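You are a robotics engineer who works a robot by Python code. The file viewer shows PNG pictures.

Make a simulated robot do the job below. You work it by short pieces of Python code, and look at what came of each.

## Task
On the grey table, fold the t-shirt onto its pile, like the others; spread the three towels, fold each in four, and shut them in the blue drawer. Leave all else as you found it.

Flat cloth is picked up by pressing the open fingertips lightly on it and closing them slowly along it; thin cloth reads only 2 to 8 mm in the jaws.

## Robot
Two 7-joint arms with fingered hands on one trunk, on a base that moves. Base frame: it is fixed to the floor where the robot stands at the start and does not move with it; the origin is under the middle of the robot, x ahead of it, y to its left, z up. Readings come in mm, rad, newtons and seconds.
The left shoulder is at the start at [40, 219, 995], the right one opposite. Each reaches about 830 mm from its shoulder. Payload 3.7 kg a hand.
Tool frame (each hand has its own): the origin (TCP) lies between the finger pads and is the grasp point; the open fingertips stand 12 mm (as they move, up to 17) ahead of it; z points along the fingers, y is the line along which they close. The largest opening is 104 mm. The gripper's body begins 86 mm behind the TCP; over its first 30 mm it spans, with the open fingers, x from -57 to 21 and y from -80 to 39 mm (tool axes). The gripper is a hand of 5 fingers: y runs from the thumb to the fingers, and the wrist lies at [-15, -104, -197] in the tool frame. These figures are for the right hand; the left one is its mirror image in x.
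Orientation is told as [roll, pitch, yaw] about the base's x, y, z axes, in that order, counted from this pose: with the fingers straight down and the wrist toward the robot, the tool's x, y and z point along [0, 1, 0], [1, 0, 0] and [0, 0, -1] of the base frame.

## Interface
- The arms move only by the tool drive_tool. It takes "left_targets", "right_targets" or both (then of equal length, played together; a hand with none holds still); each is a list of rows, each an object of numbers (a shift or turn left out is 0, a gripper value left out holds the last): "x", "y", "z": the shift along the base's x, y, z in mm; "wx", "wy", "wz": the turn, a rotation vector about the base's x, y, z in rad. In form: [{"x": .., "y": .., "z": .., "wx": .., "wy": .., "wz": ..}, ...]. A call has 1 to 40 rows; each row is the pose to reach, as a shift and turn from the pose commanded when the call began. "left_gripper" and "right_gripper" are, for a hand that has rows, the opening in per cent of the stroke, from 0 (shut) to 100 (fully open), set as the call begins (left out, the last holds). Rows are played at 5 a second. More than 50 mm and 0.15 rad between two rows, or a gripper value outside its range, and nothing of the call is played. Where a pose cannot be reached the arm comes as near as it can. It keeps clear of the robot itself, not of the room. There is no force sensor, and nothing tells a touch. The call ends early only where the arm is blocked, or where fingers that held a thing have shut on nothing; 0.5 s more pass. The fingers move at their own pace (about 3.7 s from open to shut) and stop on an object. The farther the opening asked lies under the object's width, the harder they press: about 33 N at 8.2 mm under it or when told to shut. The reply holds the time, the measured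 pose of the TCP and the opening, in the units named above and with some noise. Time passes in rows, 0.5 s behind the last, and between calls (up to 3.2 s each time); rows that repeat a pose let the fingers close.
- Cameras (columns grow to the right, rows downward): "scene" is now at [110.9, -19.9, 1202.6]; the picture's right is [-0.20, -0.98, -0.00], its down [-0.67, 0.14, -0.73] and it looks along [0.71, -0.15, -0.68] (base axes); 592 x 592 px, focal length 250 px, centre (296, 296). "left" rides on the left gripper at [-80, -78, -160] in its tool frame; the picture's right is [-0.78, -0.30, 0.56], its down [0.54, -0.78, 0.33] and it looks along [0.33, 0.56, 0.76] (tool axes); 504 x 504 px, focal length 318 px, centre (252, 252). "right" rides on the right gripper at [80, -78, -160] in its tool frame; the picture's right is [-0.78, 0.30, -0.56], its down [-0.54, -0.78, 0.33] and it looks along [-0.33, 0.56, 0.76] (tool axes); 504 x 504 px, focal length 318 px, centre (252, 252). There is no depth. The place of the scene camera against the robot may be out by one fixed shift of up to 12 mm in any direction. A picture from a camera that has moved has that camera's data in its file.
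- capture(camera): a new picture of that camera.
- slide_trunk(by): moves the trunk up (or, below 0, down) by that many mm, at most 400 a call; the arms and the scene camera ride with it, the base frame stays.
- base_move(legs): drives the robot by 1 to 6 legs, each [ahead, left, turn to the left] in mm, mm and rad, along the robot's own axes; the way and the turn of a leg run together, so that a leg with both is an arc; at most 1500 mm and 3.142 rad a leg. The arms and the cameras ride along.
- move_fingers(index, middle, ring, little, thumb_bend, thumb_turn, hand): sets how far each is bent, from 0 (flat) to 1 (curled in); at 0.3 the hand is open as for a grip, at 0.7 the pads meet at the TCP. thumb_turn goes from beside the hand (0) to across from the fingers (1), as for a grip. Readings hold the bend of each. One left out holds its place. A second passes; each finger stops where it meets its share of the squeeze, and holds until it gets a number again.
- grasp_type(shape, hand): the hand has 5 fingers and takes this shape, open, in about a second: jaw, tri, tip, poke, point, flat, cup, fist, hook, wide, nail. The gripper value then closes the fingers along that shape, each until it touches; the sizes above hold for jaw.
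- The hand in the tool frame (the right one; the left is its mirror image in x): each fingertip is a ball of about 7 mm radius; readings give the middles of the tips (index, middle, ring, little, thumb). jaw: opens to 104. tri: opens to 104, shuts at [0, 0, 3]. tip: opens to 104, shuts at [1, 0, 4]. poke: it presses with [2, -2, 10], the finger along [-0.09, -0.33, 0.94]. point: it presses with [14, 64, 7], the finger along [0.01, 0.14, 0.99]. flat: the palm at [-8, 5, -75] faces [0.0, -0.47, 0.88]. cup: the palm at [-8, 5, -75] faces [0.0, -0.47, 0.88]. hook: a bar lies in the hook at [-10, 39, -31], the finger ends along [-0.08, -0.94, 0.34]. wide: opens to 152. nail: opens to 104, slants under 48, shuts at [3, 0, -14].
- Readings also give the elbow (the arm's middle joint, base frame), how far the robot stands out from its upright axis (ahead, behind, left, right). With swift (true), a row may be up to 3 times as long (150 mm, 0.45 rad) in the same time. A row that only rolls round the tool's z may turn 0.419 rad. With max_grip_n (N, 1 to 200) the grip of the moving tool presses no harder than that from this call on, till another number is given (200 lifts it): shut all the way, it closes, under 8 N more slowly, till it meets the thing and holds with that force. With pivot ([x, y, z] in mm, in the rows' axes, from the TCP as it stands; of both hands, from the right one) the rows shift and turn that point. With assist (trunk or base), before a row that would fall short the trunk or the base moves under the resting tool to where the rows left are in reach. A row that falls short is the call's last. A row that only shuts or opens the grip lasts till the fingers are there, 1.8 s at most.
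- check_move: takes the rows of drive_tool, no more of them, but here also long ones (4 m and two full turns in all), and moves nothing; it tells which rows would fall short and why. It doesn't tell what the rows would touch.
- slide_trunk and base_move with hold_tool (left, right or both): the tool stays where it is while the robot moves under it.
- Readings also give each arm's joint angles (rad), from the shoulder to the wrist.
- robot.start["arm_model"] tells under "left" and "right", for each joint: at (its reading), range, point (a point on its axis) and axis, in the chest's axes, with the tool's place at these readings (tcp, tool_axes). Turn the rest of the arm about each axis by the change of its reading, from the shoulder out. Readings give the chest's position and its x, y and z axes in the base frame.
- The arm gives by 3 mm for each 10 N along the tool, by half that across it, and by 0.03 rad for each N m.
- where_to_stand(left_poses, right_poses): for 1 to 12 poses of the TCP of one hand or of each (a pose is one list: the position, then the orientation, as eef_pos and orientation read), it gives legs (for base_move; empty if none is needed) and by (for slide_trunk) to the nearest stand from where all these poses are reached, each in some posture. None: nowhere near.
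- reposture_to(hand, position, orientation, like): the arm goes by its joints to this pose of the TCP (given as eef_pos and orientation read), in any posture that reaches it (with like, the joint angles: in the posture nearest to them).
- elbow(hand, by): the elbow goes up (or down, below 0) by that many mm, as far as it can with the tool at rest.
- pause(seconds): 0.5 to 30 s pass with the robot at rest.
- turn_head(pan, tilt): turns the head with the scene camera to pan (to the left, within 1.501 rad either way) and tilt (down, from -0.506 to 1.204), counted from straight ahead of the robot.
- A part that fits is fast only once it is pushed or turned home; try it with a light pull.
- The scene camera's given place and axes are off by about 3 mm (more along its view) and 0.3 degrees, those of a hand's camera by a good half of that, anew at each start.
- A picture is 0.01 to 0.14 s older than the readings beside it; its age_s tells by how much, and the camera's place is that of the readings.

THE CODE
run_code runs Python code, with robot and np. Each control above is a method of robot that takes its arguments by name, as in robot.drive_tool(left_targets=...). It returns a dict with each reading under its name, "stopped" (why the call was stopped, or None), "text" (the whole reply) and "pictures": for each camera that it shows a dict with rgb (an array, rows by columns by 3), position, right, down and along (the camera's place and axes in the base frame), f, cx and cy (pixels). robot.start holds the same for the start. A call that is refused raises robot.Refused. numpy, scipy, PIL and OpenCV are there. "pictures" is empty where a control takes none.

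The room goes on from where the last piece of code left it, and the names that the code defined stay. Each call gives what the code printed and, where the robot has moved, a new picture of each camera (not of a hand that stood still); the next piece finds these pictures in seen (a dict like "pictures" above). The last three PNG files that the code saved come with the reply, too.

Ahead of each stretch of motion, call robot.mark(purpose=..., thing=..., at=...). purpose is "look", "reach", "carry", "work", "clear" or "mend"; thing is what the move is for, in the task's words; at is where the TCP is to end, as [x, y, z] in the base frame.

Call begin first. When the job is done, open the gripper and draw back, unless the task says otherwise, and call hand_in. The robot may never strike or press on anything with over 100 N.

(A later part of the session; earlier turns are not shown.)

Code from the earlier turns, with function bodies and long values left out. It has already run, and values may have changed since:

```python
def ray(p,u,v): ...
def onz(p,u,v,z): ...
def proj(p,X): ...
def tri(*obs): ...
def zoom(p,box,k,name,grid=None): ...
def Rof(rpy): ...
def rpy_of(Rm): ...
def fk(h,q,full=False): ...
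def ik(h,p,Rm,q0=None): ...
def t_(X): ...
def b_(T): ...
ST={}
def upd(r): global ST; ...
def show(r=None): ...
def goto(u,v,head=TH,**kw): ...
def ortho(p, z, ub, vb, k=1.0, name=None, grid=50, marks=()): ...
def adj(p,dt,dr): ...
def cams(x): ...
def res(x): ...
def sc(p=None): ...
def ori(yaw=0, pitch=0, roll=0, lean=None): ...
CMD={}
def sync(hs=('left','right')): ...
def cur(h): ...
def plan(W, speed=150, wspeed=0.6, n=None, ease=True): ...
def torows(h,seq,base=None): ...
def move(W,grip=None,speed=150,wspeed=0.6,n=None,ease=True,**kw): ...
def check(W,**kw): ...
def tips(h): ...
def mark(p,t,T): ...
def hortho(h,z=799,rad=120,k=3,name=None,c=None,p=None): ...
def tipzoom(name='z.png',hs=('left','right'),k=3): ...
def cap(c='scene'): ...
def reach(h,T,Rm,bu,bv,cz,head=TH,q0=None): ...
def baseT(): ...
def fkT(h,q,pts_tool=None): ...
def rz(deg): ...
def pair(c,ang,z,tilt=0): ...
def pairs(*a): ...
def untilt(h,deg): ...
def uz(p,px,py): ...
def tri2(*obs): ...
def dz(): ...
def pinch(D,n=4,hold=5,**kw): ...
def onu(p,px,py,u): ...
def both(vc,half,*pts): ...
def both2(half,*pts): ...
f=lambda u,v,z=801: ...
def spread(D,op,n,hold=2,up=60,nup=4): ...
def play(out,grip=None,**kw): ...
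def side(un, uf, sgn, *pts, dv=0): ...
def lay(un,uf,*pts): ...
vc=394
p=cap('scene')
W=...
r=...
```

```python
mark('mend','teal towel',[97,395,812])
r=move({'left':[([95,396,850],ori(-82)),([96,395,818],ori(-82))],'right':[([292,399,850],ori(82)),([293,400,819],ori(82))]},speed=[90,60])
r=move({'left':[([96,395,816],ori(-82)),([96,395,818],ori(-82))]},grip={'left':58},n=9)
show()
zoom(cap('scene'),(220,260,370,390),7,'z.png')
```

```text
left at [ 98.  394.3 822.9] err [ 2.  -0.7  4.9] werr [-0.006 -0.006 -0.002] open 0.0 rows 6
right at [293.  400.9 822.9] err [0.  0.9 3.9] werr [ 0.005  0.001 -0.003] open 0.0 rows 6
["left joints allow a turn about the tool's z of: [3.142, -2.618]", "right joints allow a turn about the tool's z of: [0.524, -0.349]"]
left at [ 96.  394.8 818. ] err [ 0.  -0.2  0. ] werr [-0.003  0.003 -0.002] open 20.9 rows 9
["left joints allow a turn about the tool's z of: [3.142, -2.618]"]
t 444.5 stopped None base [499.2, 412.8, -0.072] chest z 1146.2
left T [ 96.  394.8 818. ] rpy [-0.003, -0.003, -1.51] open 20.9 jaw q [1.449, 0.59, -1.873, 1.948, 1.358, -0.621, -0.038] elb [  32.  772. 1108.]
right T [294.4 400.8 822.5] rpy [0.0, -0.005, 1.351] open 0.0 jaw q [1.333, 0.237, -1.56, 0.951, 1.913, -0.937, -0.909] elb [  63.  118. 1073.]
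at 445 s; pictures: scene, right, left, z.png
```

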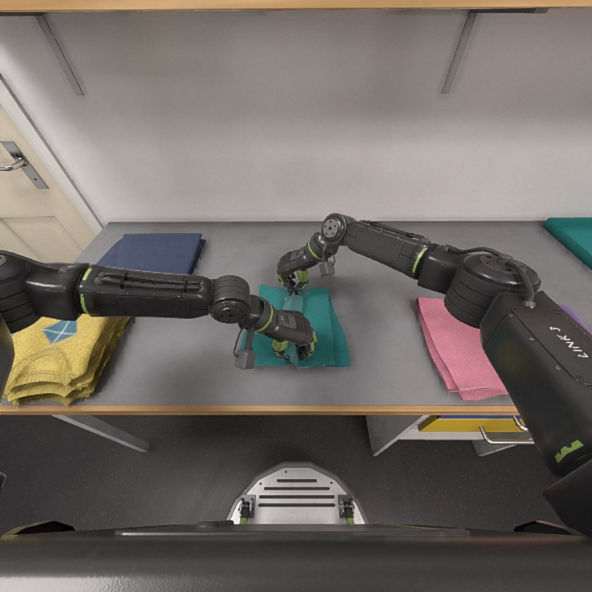

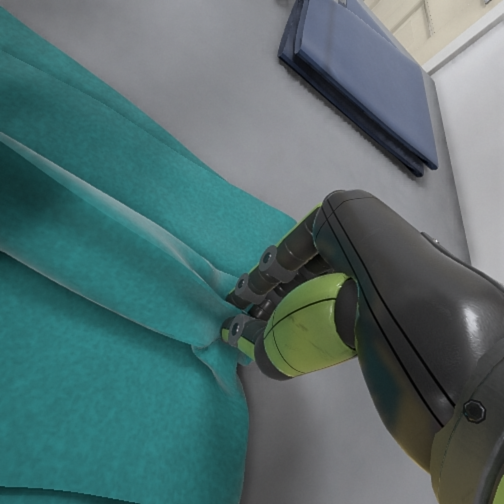

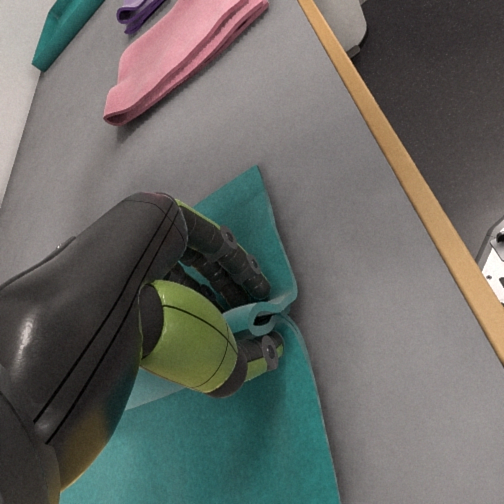

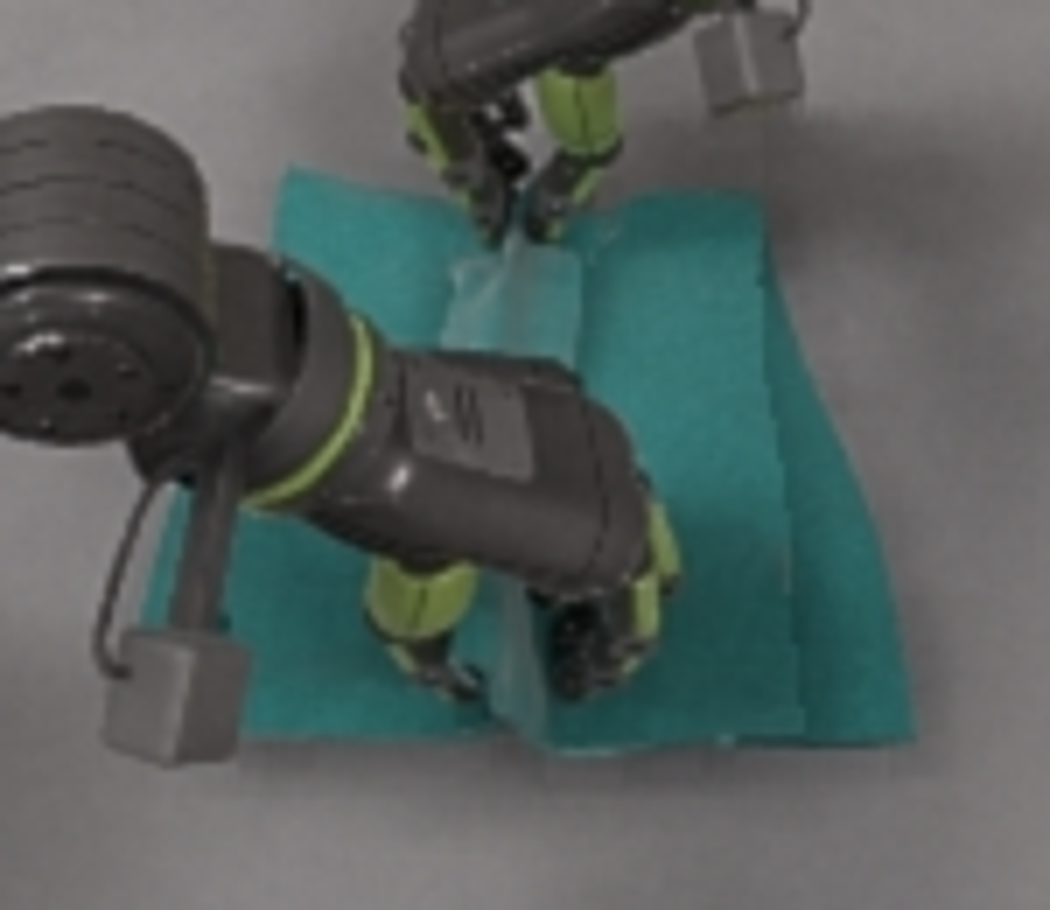

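```python
r=robot.capture(camera='left'); print(r['text'][:1500])
ps=cap('scene');ortho(ps,801,(20,380),(200,600),2.5,'o.png',20)
hortho('left',803,130,3.5,'l.png',p=cap('left'))
zoom(cap('left'),(180,240,340,400),6,'z.png')
```

```text
taken
at 445 s; pictures: o.png, l.png, z.png
```

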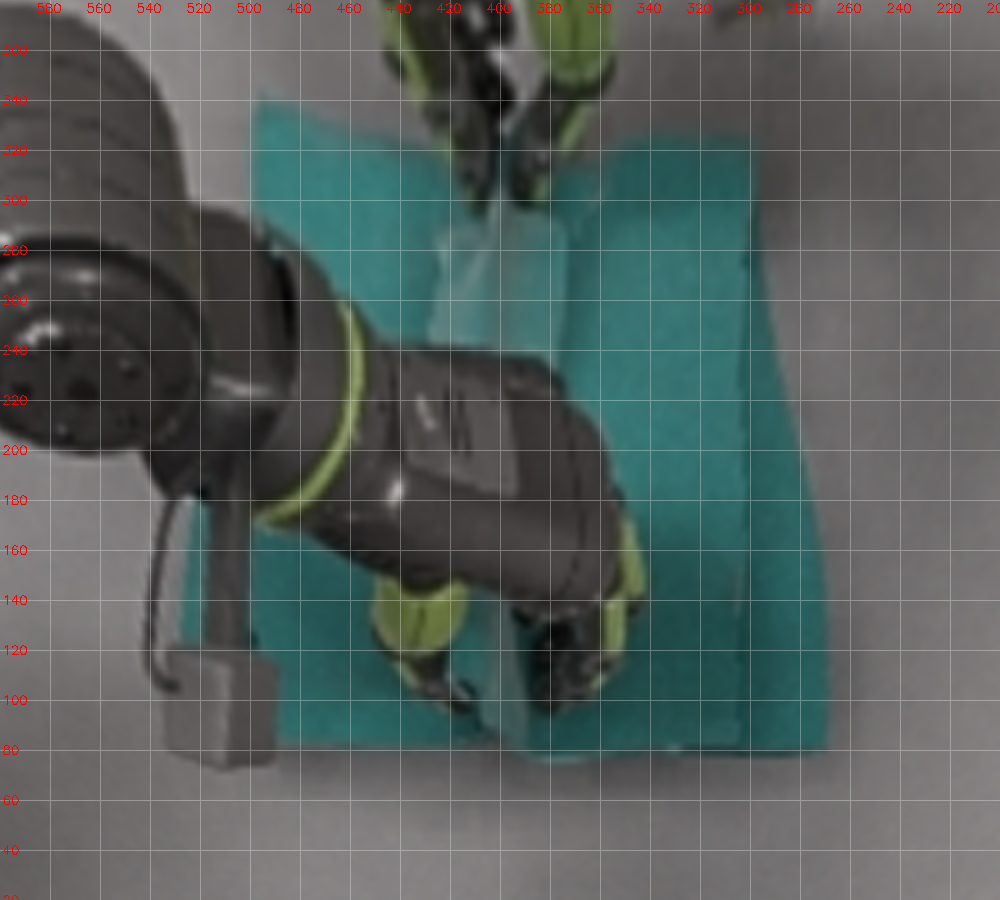

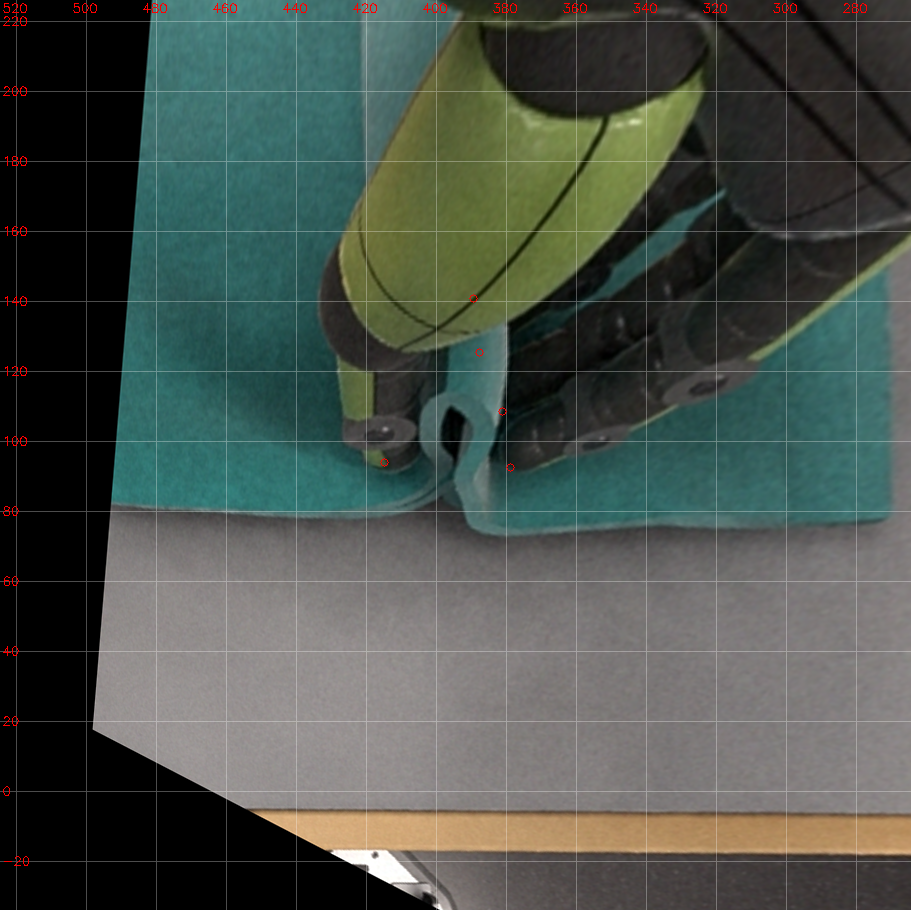

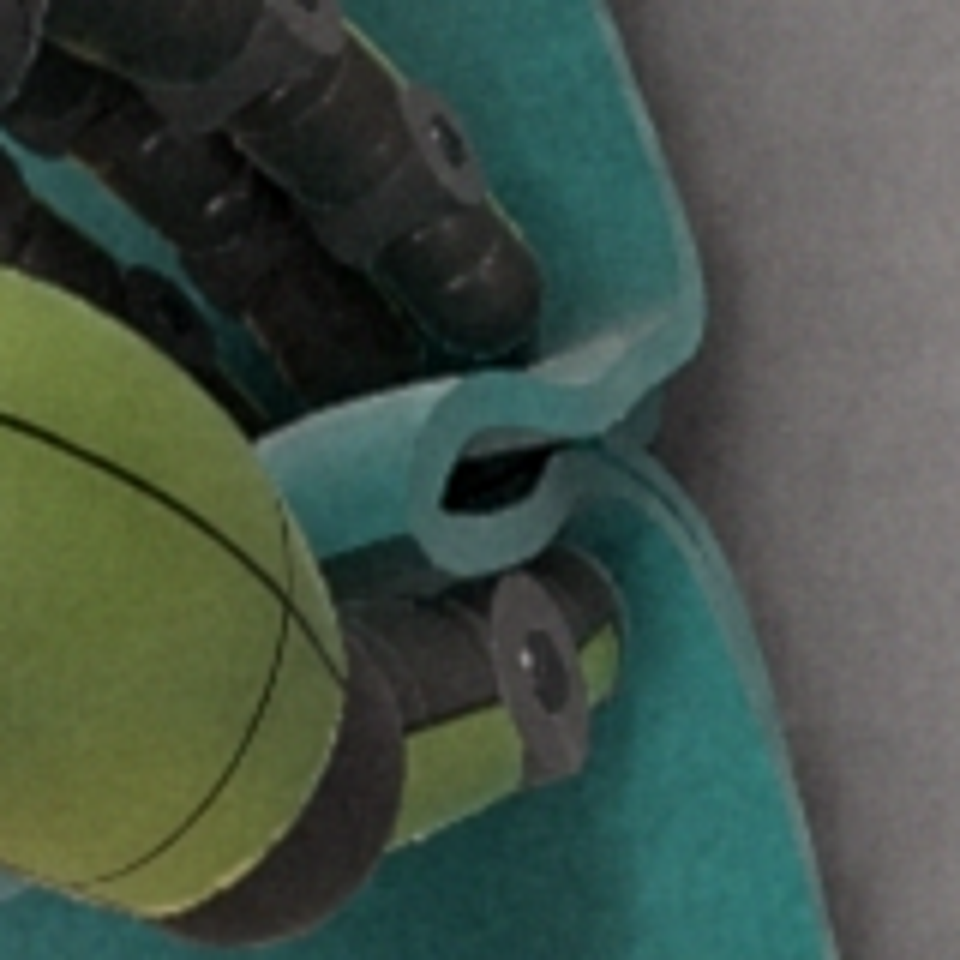

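```python
print(ST['left_fingertips'],ST['left_bend'])
r=move({'left':[([98,396,811.5],ori(-82))]},speed=30);print(dz())
p,Q=CMD['left']
r=play({'left':[(p,Q)]*17},grip={'left':100})
print(ST['left_fingertips'],ST['left_bend'],dz())
ps=cap('scene');ortho(ps,801,(20,380),(200,600),2.5,'o.png',20)
```

```text
[[-5.8, 15.1, 3.3], [10.4, 15.0, 4.4], [28.2, 10.9, 1.1], [43.5, 11.5, -11.9], [0.6, -20.3, 3.1]] [0.64, 0.64, 0.67, 0.68, 0.6, 1.0]
left at [ 97.7 395.5 813.3] err [-0.3 -0.5  1.8] werr [-0.004  0.005 -0.002] open 19.6 rows 2
["left joints allow a turn about the tool's z of: [3.142, -2.793]"]
[np.float64(1.8), np.float64(3.7)]
left at [ 97.9 396.  812.8] err [-0.1  0.   1.3] werr [-0.005  0.002 -0.002] open 94.2 rows 17
["left joints allow a turn about the tool's z of: [3.142, -2.793]"]
[[-6.4, 57.9, 3.0], [10.4, 59.2, 4.0], [27.0, 59.5, 0.4], [42.9, 56.9, -19.3], [0.5, -56.2, 2.1]] [0.3, 0.3, 0.3, 0.3, 0.38, 0.97] [np.float64(1.3), np.float64(3.5)]
at 451 s; pictures: scene, left, o.png
```

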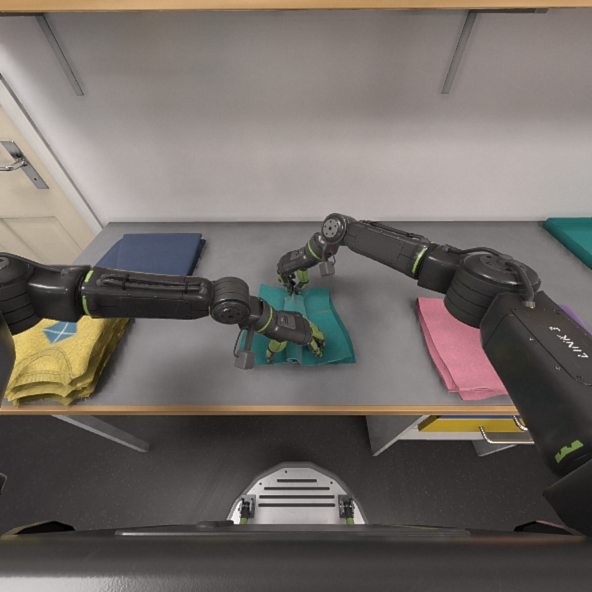

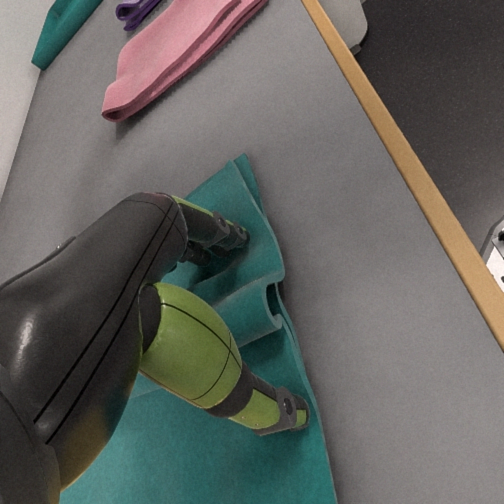

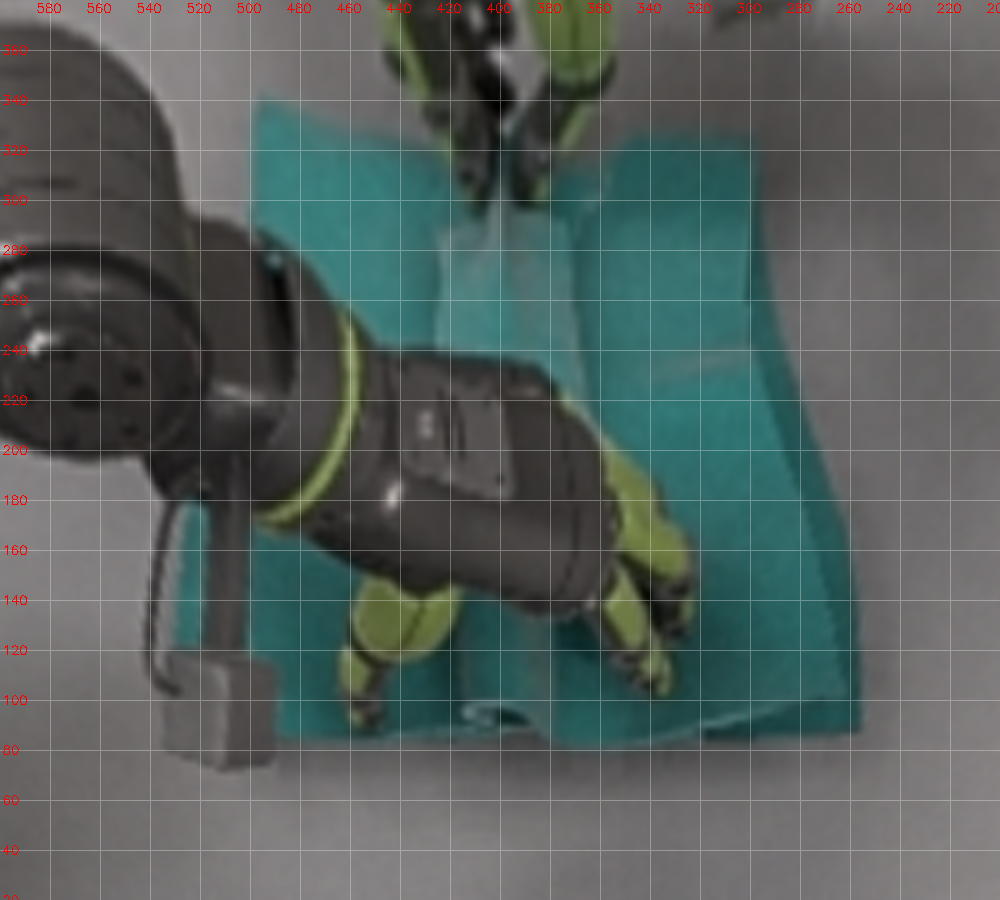

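```python
r=move({'left':[([100,398,822],ori(-82,-1)),([104,402,824],ori(-82,-1.3)),([104,402,822],ori(-82,-1.3))]},grip={'left':44},speed=[30,5,3])
r=move({'left':[([104,402,809.5],ori(-82,-1.3))]},speed=30);print(dz(),tips('left').round(1))
r=spread({'left':[2,22,0]},86,n=8,hold=3,nup=0)
print(dz(),tips('left').round(1))
ps=cap('scene');ortho(ps,801,(20,380),(200,600),2.5,'o.png',20)
hortho('left',803,150,3,'l.png',p=cap('left'))
```

```text
left at [103.7 402.5 822.4] err [-0.3  0.5  0.4] werr [ 0.004  0.003 -0.002] open 44.0 rows 12
["left joints allow a turn about the tool's z of: [2.967, -2.793]"]
left at [104.5 401.8 813.4] err [ 0.5 -0.2  3.9] werr [ 0.004  0.001 -0.002] open 45.6 rows 3
["left joints allow a turn about the tool's z of: [2.967, -2.793]"]
[np.float64(3.9), np.float64(3.5)] [[102.3 371.2 809.6]
 [119.1 374.7 810.9]
 [135.7 374.7 814.2]
 [151.1 376.7 826.1]
 [ 99.9 432.5 809.7]]
left at [106.8 421.6 812.5] err [ 0.8 -2.4  3. ] werr [-0.008 -0.001 -0.003] open 28.0 rows 11
["left joints allow a turn about the tool's z of: [2.967, 0.0]"]
[np.float64(3.0), np.float64(3.4)] [[102.8 400.8 809.6]
 [120.4 399.8 810.2]
 [136.9 407.5 812. ]
 [151.5 408.3 825.4]
 [104.4 436.1 810.9]]
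at 460 s; pictures: scene, left, o.png, l.png
```

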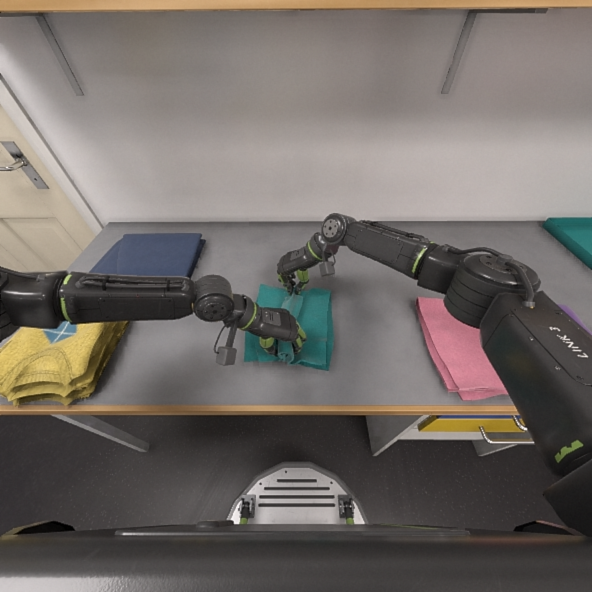

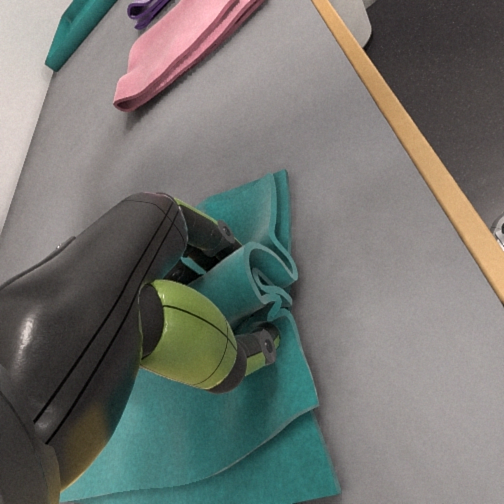

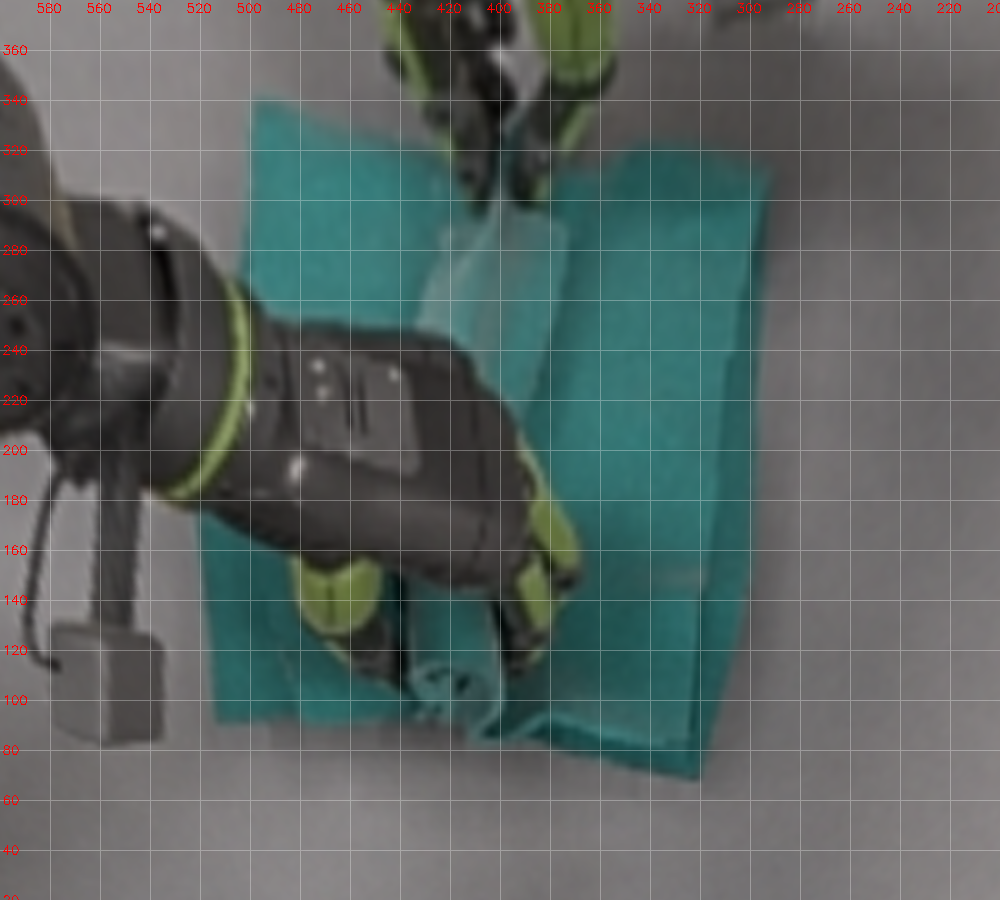

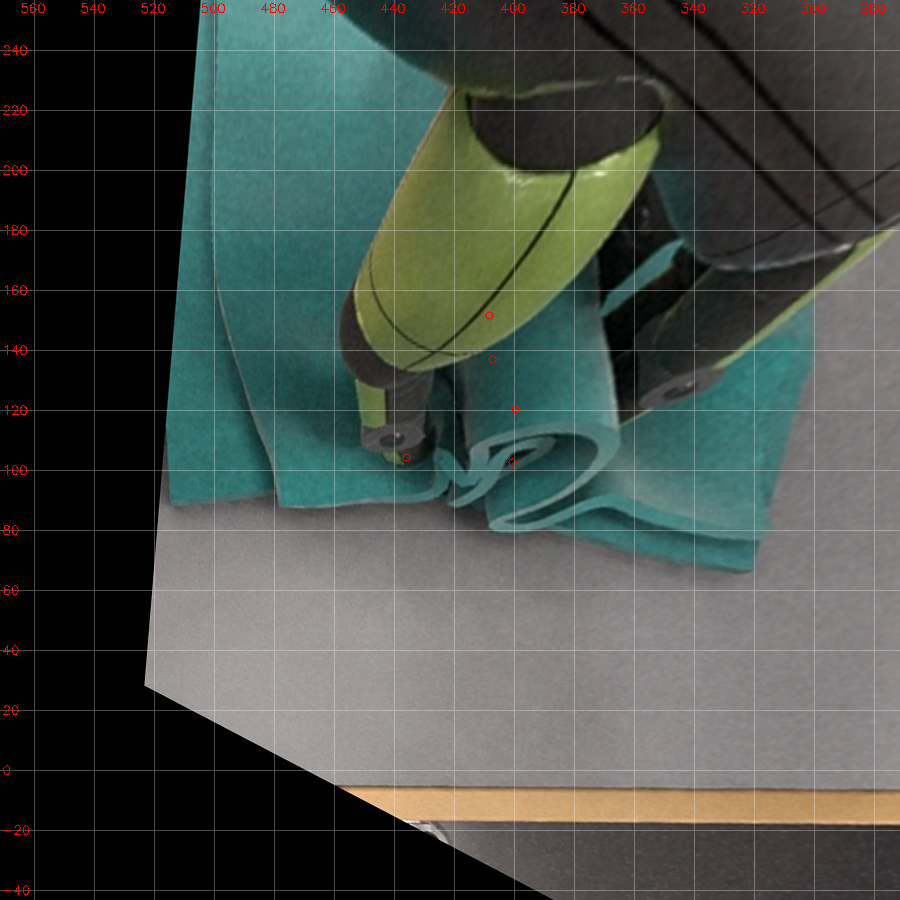

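```python
mark('mend','teal towel',[117,400,812])
r=move({'left':[([106,422,817],ori(-82,-1))],'right':[([294,400,826],ori(82))]},speed=30)
r=move({'left':[([106,422,819],ori(-82,-1)),([106,422,822],ori(-82,-1)),([108,430,880],ori(-82,-3))],'right':[([294,400,827],ori(82)),([294,400,830],ori(82)),([285,390,880],ori(82,-3))]},grip={'left':48,'right':40},speed=[3,5,100])
print(tips('left').round(0),tips('right').round(0))
ps=cap('scene');ortho(ps,801,(20,380),(200,600),2.5,'o.png',20)
hortho('left',803,150,3,'l.png',p=cap('left'),c=[150,400])
hortho('right',803,150,3,'r.png',p=cap('right'),c=[220,400])
```

```text
left at [106.6 422.6 817.2] err [0.6 0.6 0.2] werr [-0.002  0.002 -0.005] open 27.7 rows 2
right at [294.4 401.  826.3] err [0.4 1.  0.3] werr [ 0.001  0.002 -0.001] open 0.0 rows 2
["left joints allow a turn about the tool's z of: [2.967, -2.793]", "right joints allow a turn about the tool's z of: [0.524, -0.349]"]
left at [108.7 430.2 879.9] err [ 0.7  0.2 -0.1] werr [-0.002 -0.     0.   ] open 49.1 rows 10
right at [285.4 390.3 879.6] err [ 0.4  0.3 -0.4] werr [-0.003  0.002 -0.003] open 42.1 rows 10
["left joints allow a turn about the tool's z of: [2.967, -2.793]", "right joints allow a turn about the tool's z of: [2.967, -0.698]"]
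[[107. 398. 878.]
 [124. 400. 877.]
 [140. 403. 881.]
 [156. 402. 895.]
 [105. 463. 875.]] [[284. 418. 878.]
 [300. 416. 877.]
 [317. 414. 881.]
 [331. 414. 892.]
 [281. 361. 874.]]
at 464 s; pictures: scene, right, left, o.png, l.png, r.png
```

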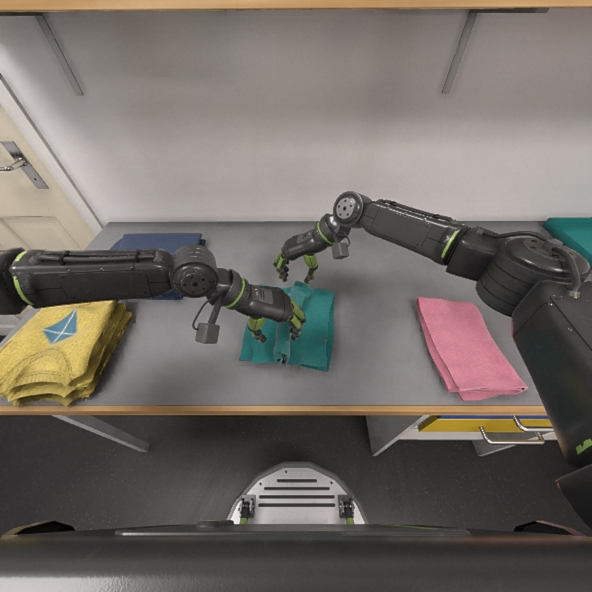

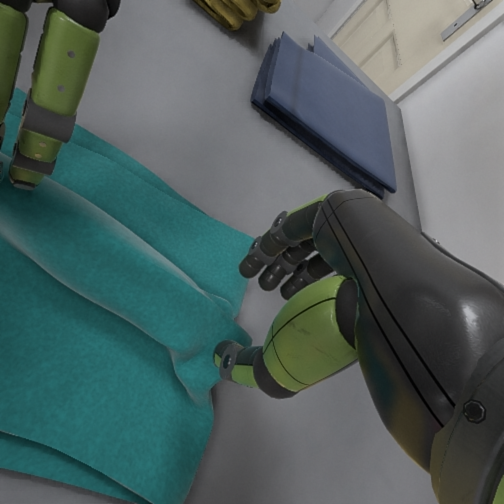

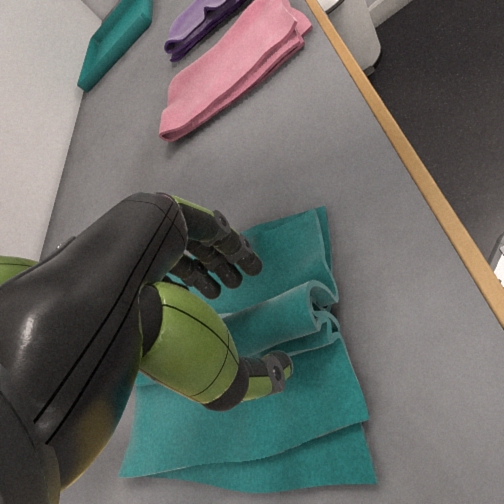

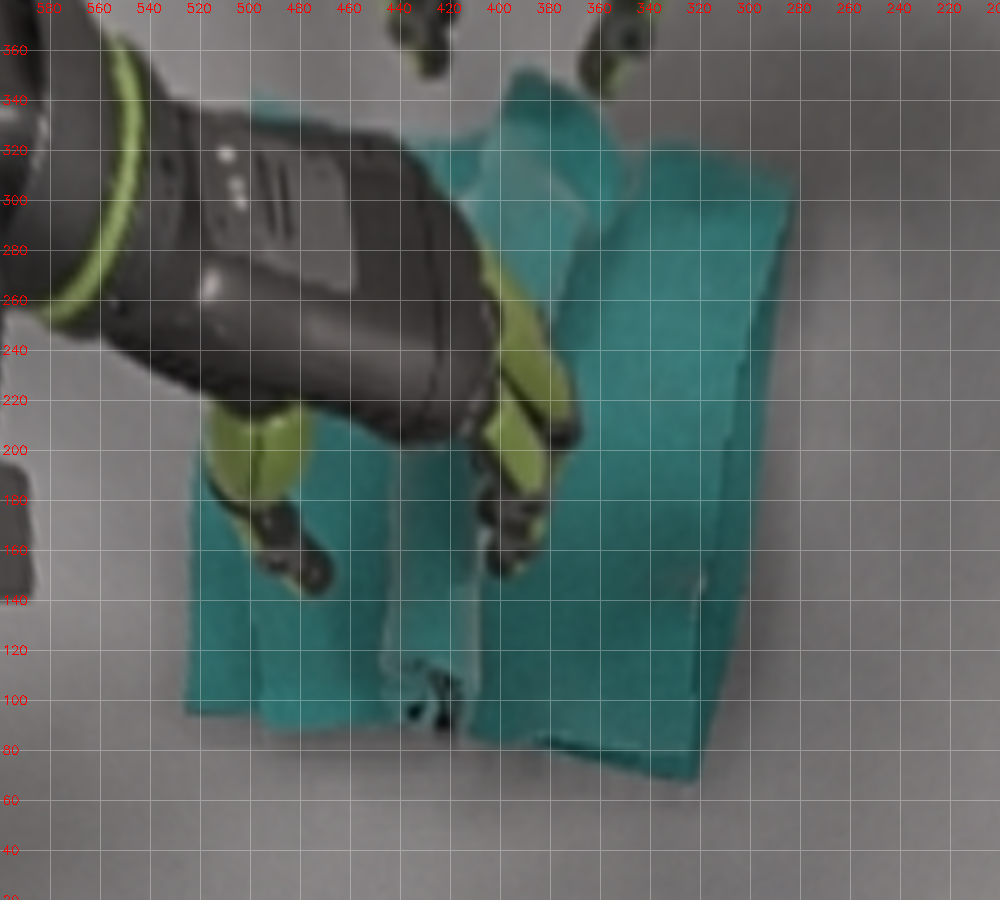

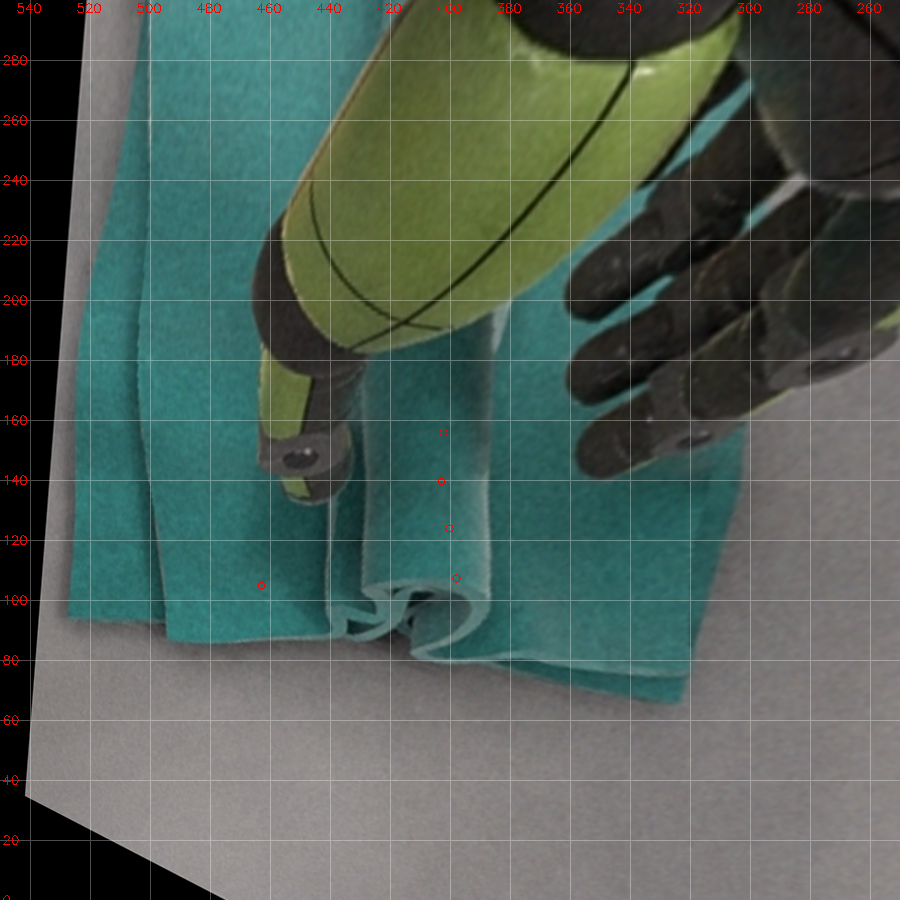

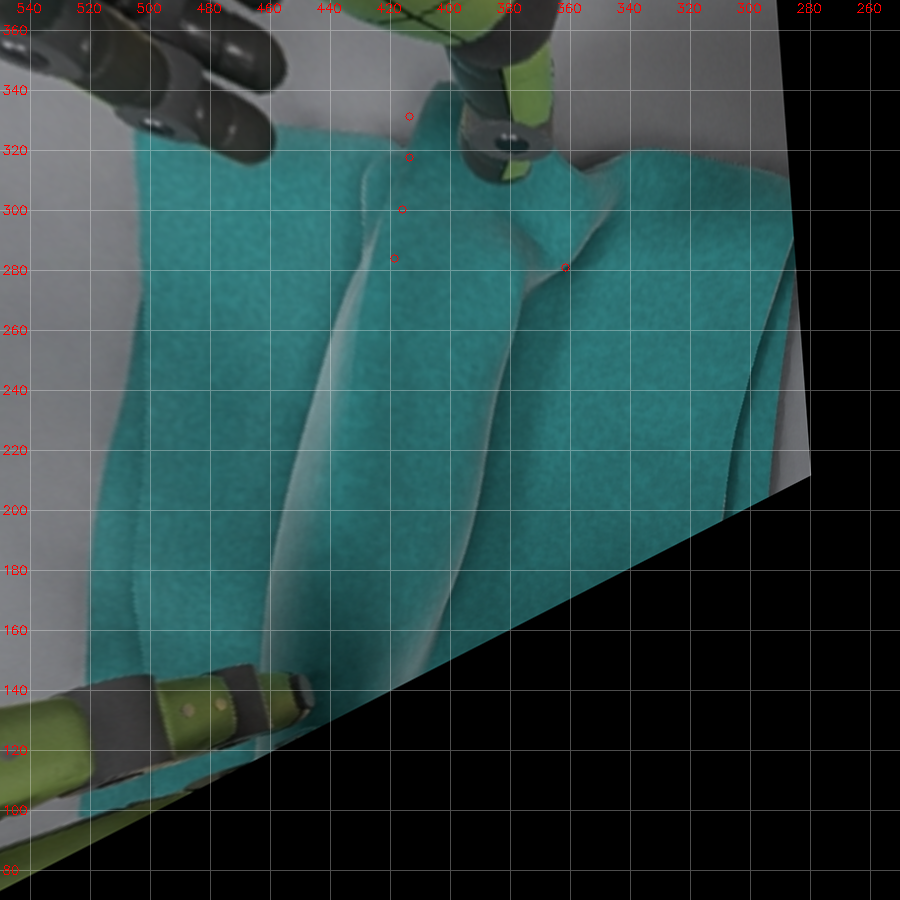

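```python
W={'left':[([110,470,855],ori(-84,-8)),([110,473,825],ori(-84,-8))],'right':[([150,330,860],ori(84,-8)),([112,341,826],ori(84,-8))]}
r=check(W,speed=[110,50])
if 'every row' in r['text']:
    r=move(W,grip={'left':0,'right':0},speed=[110,50])
    print(tips('left').round(0),tips('right').round(0))
    r=move({'left':[([110,473,810.5],ori(-84,-8))],'right':[([112,341,810],ori(84,-8))]},speed=35);print(dz())
    if min(dz())>1.3:
        r=move({'left':[([110,490,810.5],ori(-84,-8)),([112,523,810.5],ori(-86,-8))],'right':[([114,272,810],ori(86,-8)),([114,272,810],ori(86,-8))]},speed=[55,40]);print(dz())
ps=cap('scene');ortho(ps,801,(20,380),(200,600),2.5,'o.png',20)
```

```text
12 every row is in reach
left fingertips at the last pose, as now bent (base frame): [[891.0, 431.0, 825.0], [908.0, 431.0, 825.0], [924.0, 432.0, 828.0], [940.0, 431.0, 842.0], [896.0, 495.0, 817.0]]
right fingertips at the last pose, as now bent (base frame): [[888.0, 361.0, 826.0], [904.0, 358.0, 826.0], [921.0, 354.0, 830.0], [935.0, 352.0, 842.0], [883.0, 304.0, 819.0]]
left at [110.  473.2 824.9] err [ 0.   0.2 -0.1] werr [ 0.     0.002 -0.   ] open 0.0 rows 12
right at [112.1 341.6 825.7] err [ 0.1  0.6 -0.3] werr [-0.002 -0.002 -0.001] open 0.0 rows 12
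["left joints allow a turn about the tool's z of: [2.967, -0.175]", "right joints allow a turn about the tool's z of: [0.175, -2.967]"]
[[104. 470. 822.]
 [121. 471. 823.]
 [138. 471. 825.]
 [154. 473. 837.]
 [110. 479. 823.]] [[107. 347. 822.]
 [123. 343. 823.]
 [141. 342. 826.]
 [155. 341. 838.]
 [112. 335. 823.]]
left at [110.1 472.8 812.3] err [ 0.1 -0.2  1.8] werr [-0.001 -0.     0.   ] open 0.0 rows 3
right at [111.9 342.5 813.3] err [-0.1  1.5  3.3] werr [ 0.003 -0.005 -0.001] open 0.0 rows 3
["left joints allow a turn about the tool's z of: [2.967, 0.0]", "right joints allow a turn about the tool's z of: [0.0, -2.967]"]
[np.float64(1.8), np.float64(3.3)]
left at [112.4 521.4 812.6] err [ 0.4 -1.6  2.1] werr [-0.008 -0.005  0.003] open 0.0 rows 11
right at [114.3 274.5 813.4] err [0.3 2.5 3.4] werr [ 0.003 -0.     0.004] open 0.0 rows 11
["left joints allow a turn about the tool's z of: [2.793, -0.175]", "right joints allow a turn about the tool's z of: [0.175, -2.793]"]
[np.float64(2.1), np.float64(3.4)]
at 472 s; pictures: scene, right, left, o.png
```

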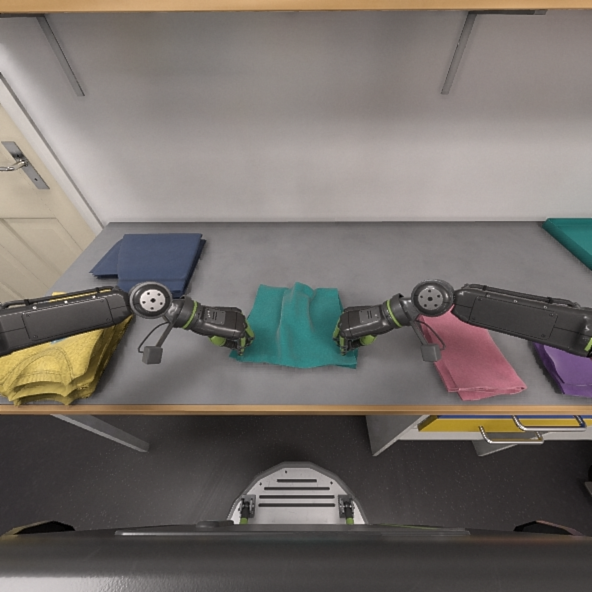

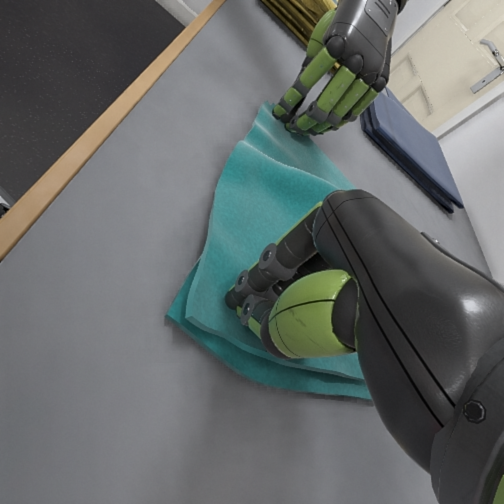

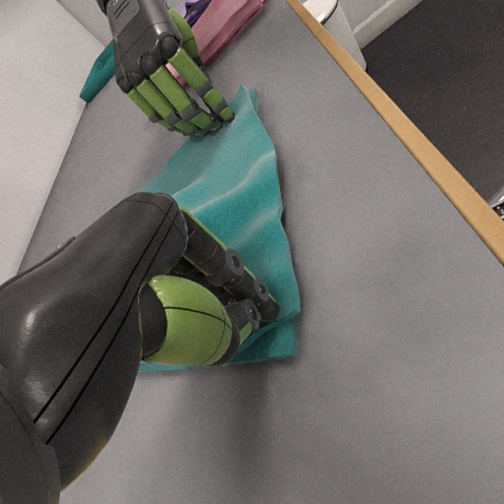

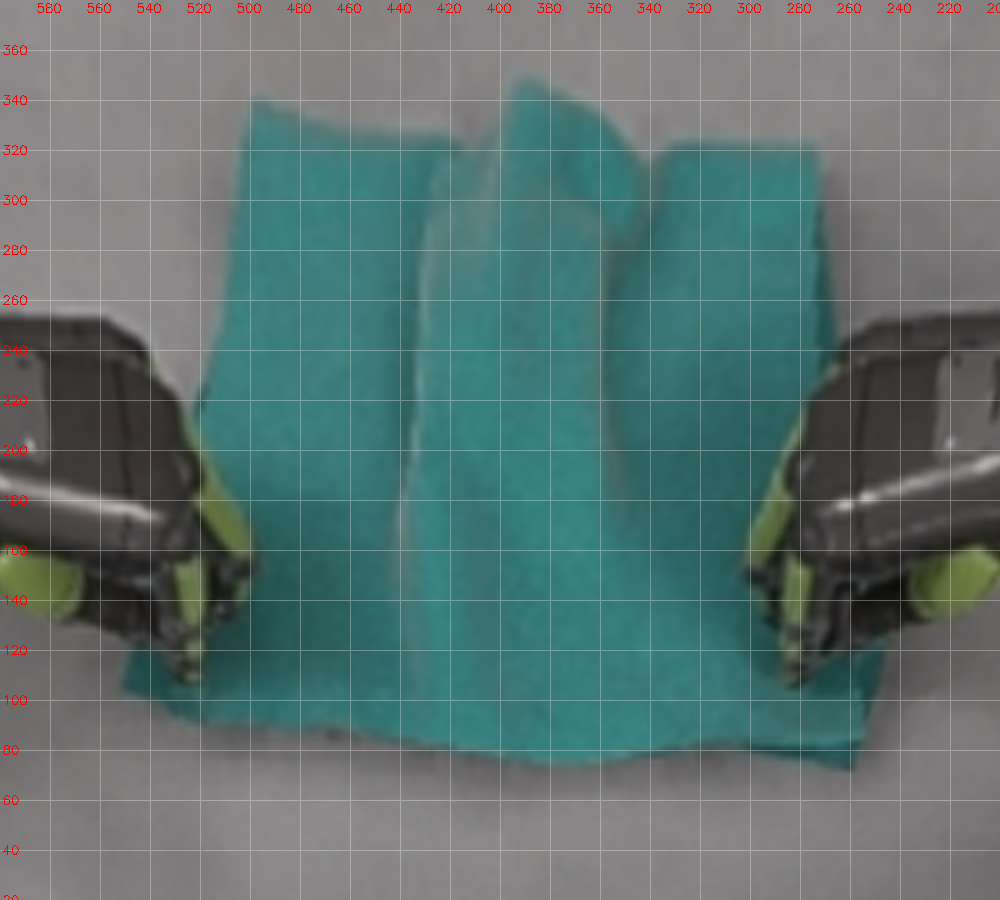

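```python
mark('mend','teal towel',[285,390,812])
W={'left':[([114,523,835],ori(-84,-8)),([200,500,850],ori(-82,-8)),([283,479,830],ori(-82,-8)),([285,478,810.5],ori(-82,-8))],
   'right':[([116,272,835],ori(84,-8)),([200,285,850],ori(82,-8)),([283,296,830],ori(82,-8)),([285,297,811],ori(82,-8))]}
r=check(W,speed=[70,170,170,40])
if 'every row' in r['text']:
    r=move(W,speed=[70,170,170,40]);print(dz())
    if min(dz())>1.3:
        r=move({'left':[([283,520,810.5],ori(-82,-8)),([283,520,811],ori(-82,-8)),([280,518,860],ori(-82,-6))],'right':[([283,268,811],ori(82,-8)),([283,268,811.5],ori(82,-8)),([283,272,860],ori(82,-6))]},speed=[45,3,90]);print(dz())
ps=cap('scene');ortho(ps,801,(20,380),(200,600),2.5,'o.png',20)
```

```text
11 every row is in reach
left fingertips at the last pose, as now bent (base frame): [[1065.0, 455.0, 807.0], [1084.0, 451.0, 807.0], [1098.0, 456.0, 810.0], [1114.0, 458.0, 822.0], [1075.0, 452.0, 812.0]]
right fingertips at the last pose, as now bent (base frame): [[1052.0, 281.0, 807.0], [1068.0, 273.0, 807.0], [1085.0, 268.0, 811.0], [1098.0, 266.0, 823.0], [1059.0, 276.0, 811.0]]
left at [284.6 477.6 812. ] err [-0.4 -0.4  1.5] werr [ 0.004 -0.001 -0.002] open 0.0 rows 11
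right at [284.6 297.7 813.4] err [-0.4  0.7  2.4] werr [ 0.005 -0.003  0.002] open 0.0 rows 11
["left joints allow a turn about the tool's z of: [0.698, -0.524]", "right joints allow a turn about the tool's z of: [0.524, -0.698]"]
[np.float64(1.5), np.float64(2.4)]
left at [280.5 518.1 859.8] err [ 0.5  0.1 -0.2] werr [-0.002 -0.002 -0.002] open 0.0 rows 9
right at [283.7 272.4 859.9] err [ 0.7  0.4 -0.1] werr [0.003 0.001 0.002] open 0.0 rows 9
["left joints allow a turn about the tool's z of: [0.873, -0.524]", "right joints allow a turn about the tool's z of: [0.524, -0.873]"]
[np.float64(-0.2), np.float64(-0.1)]
at 479 s; pictures: scene, right, left, o.png
```

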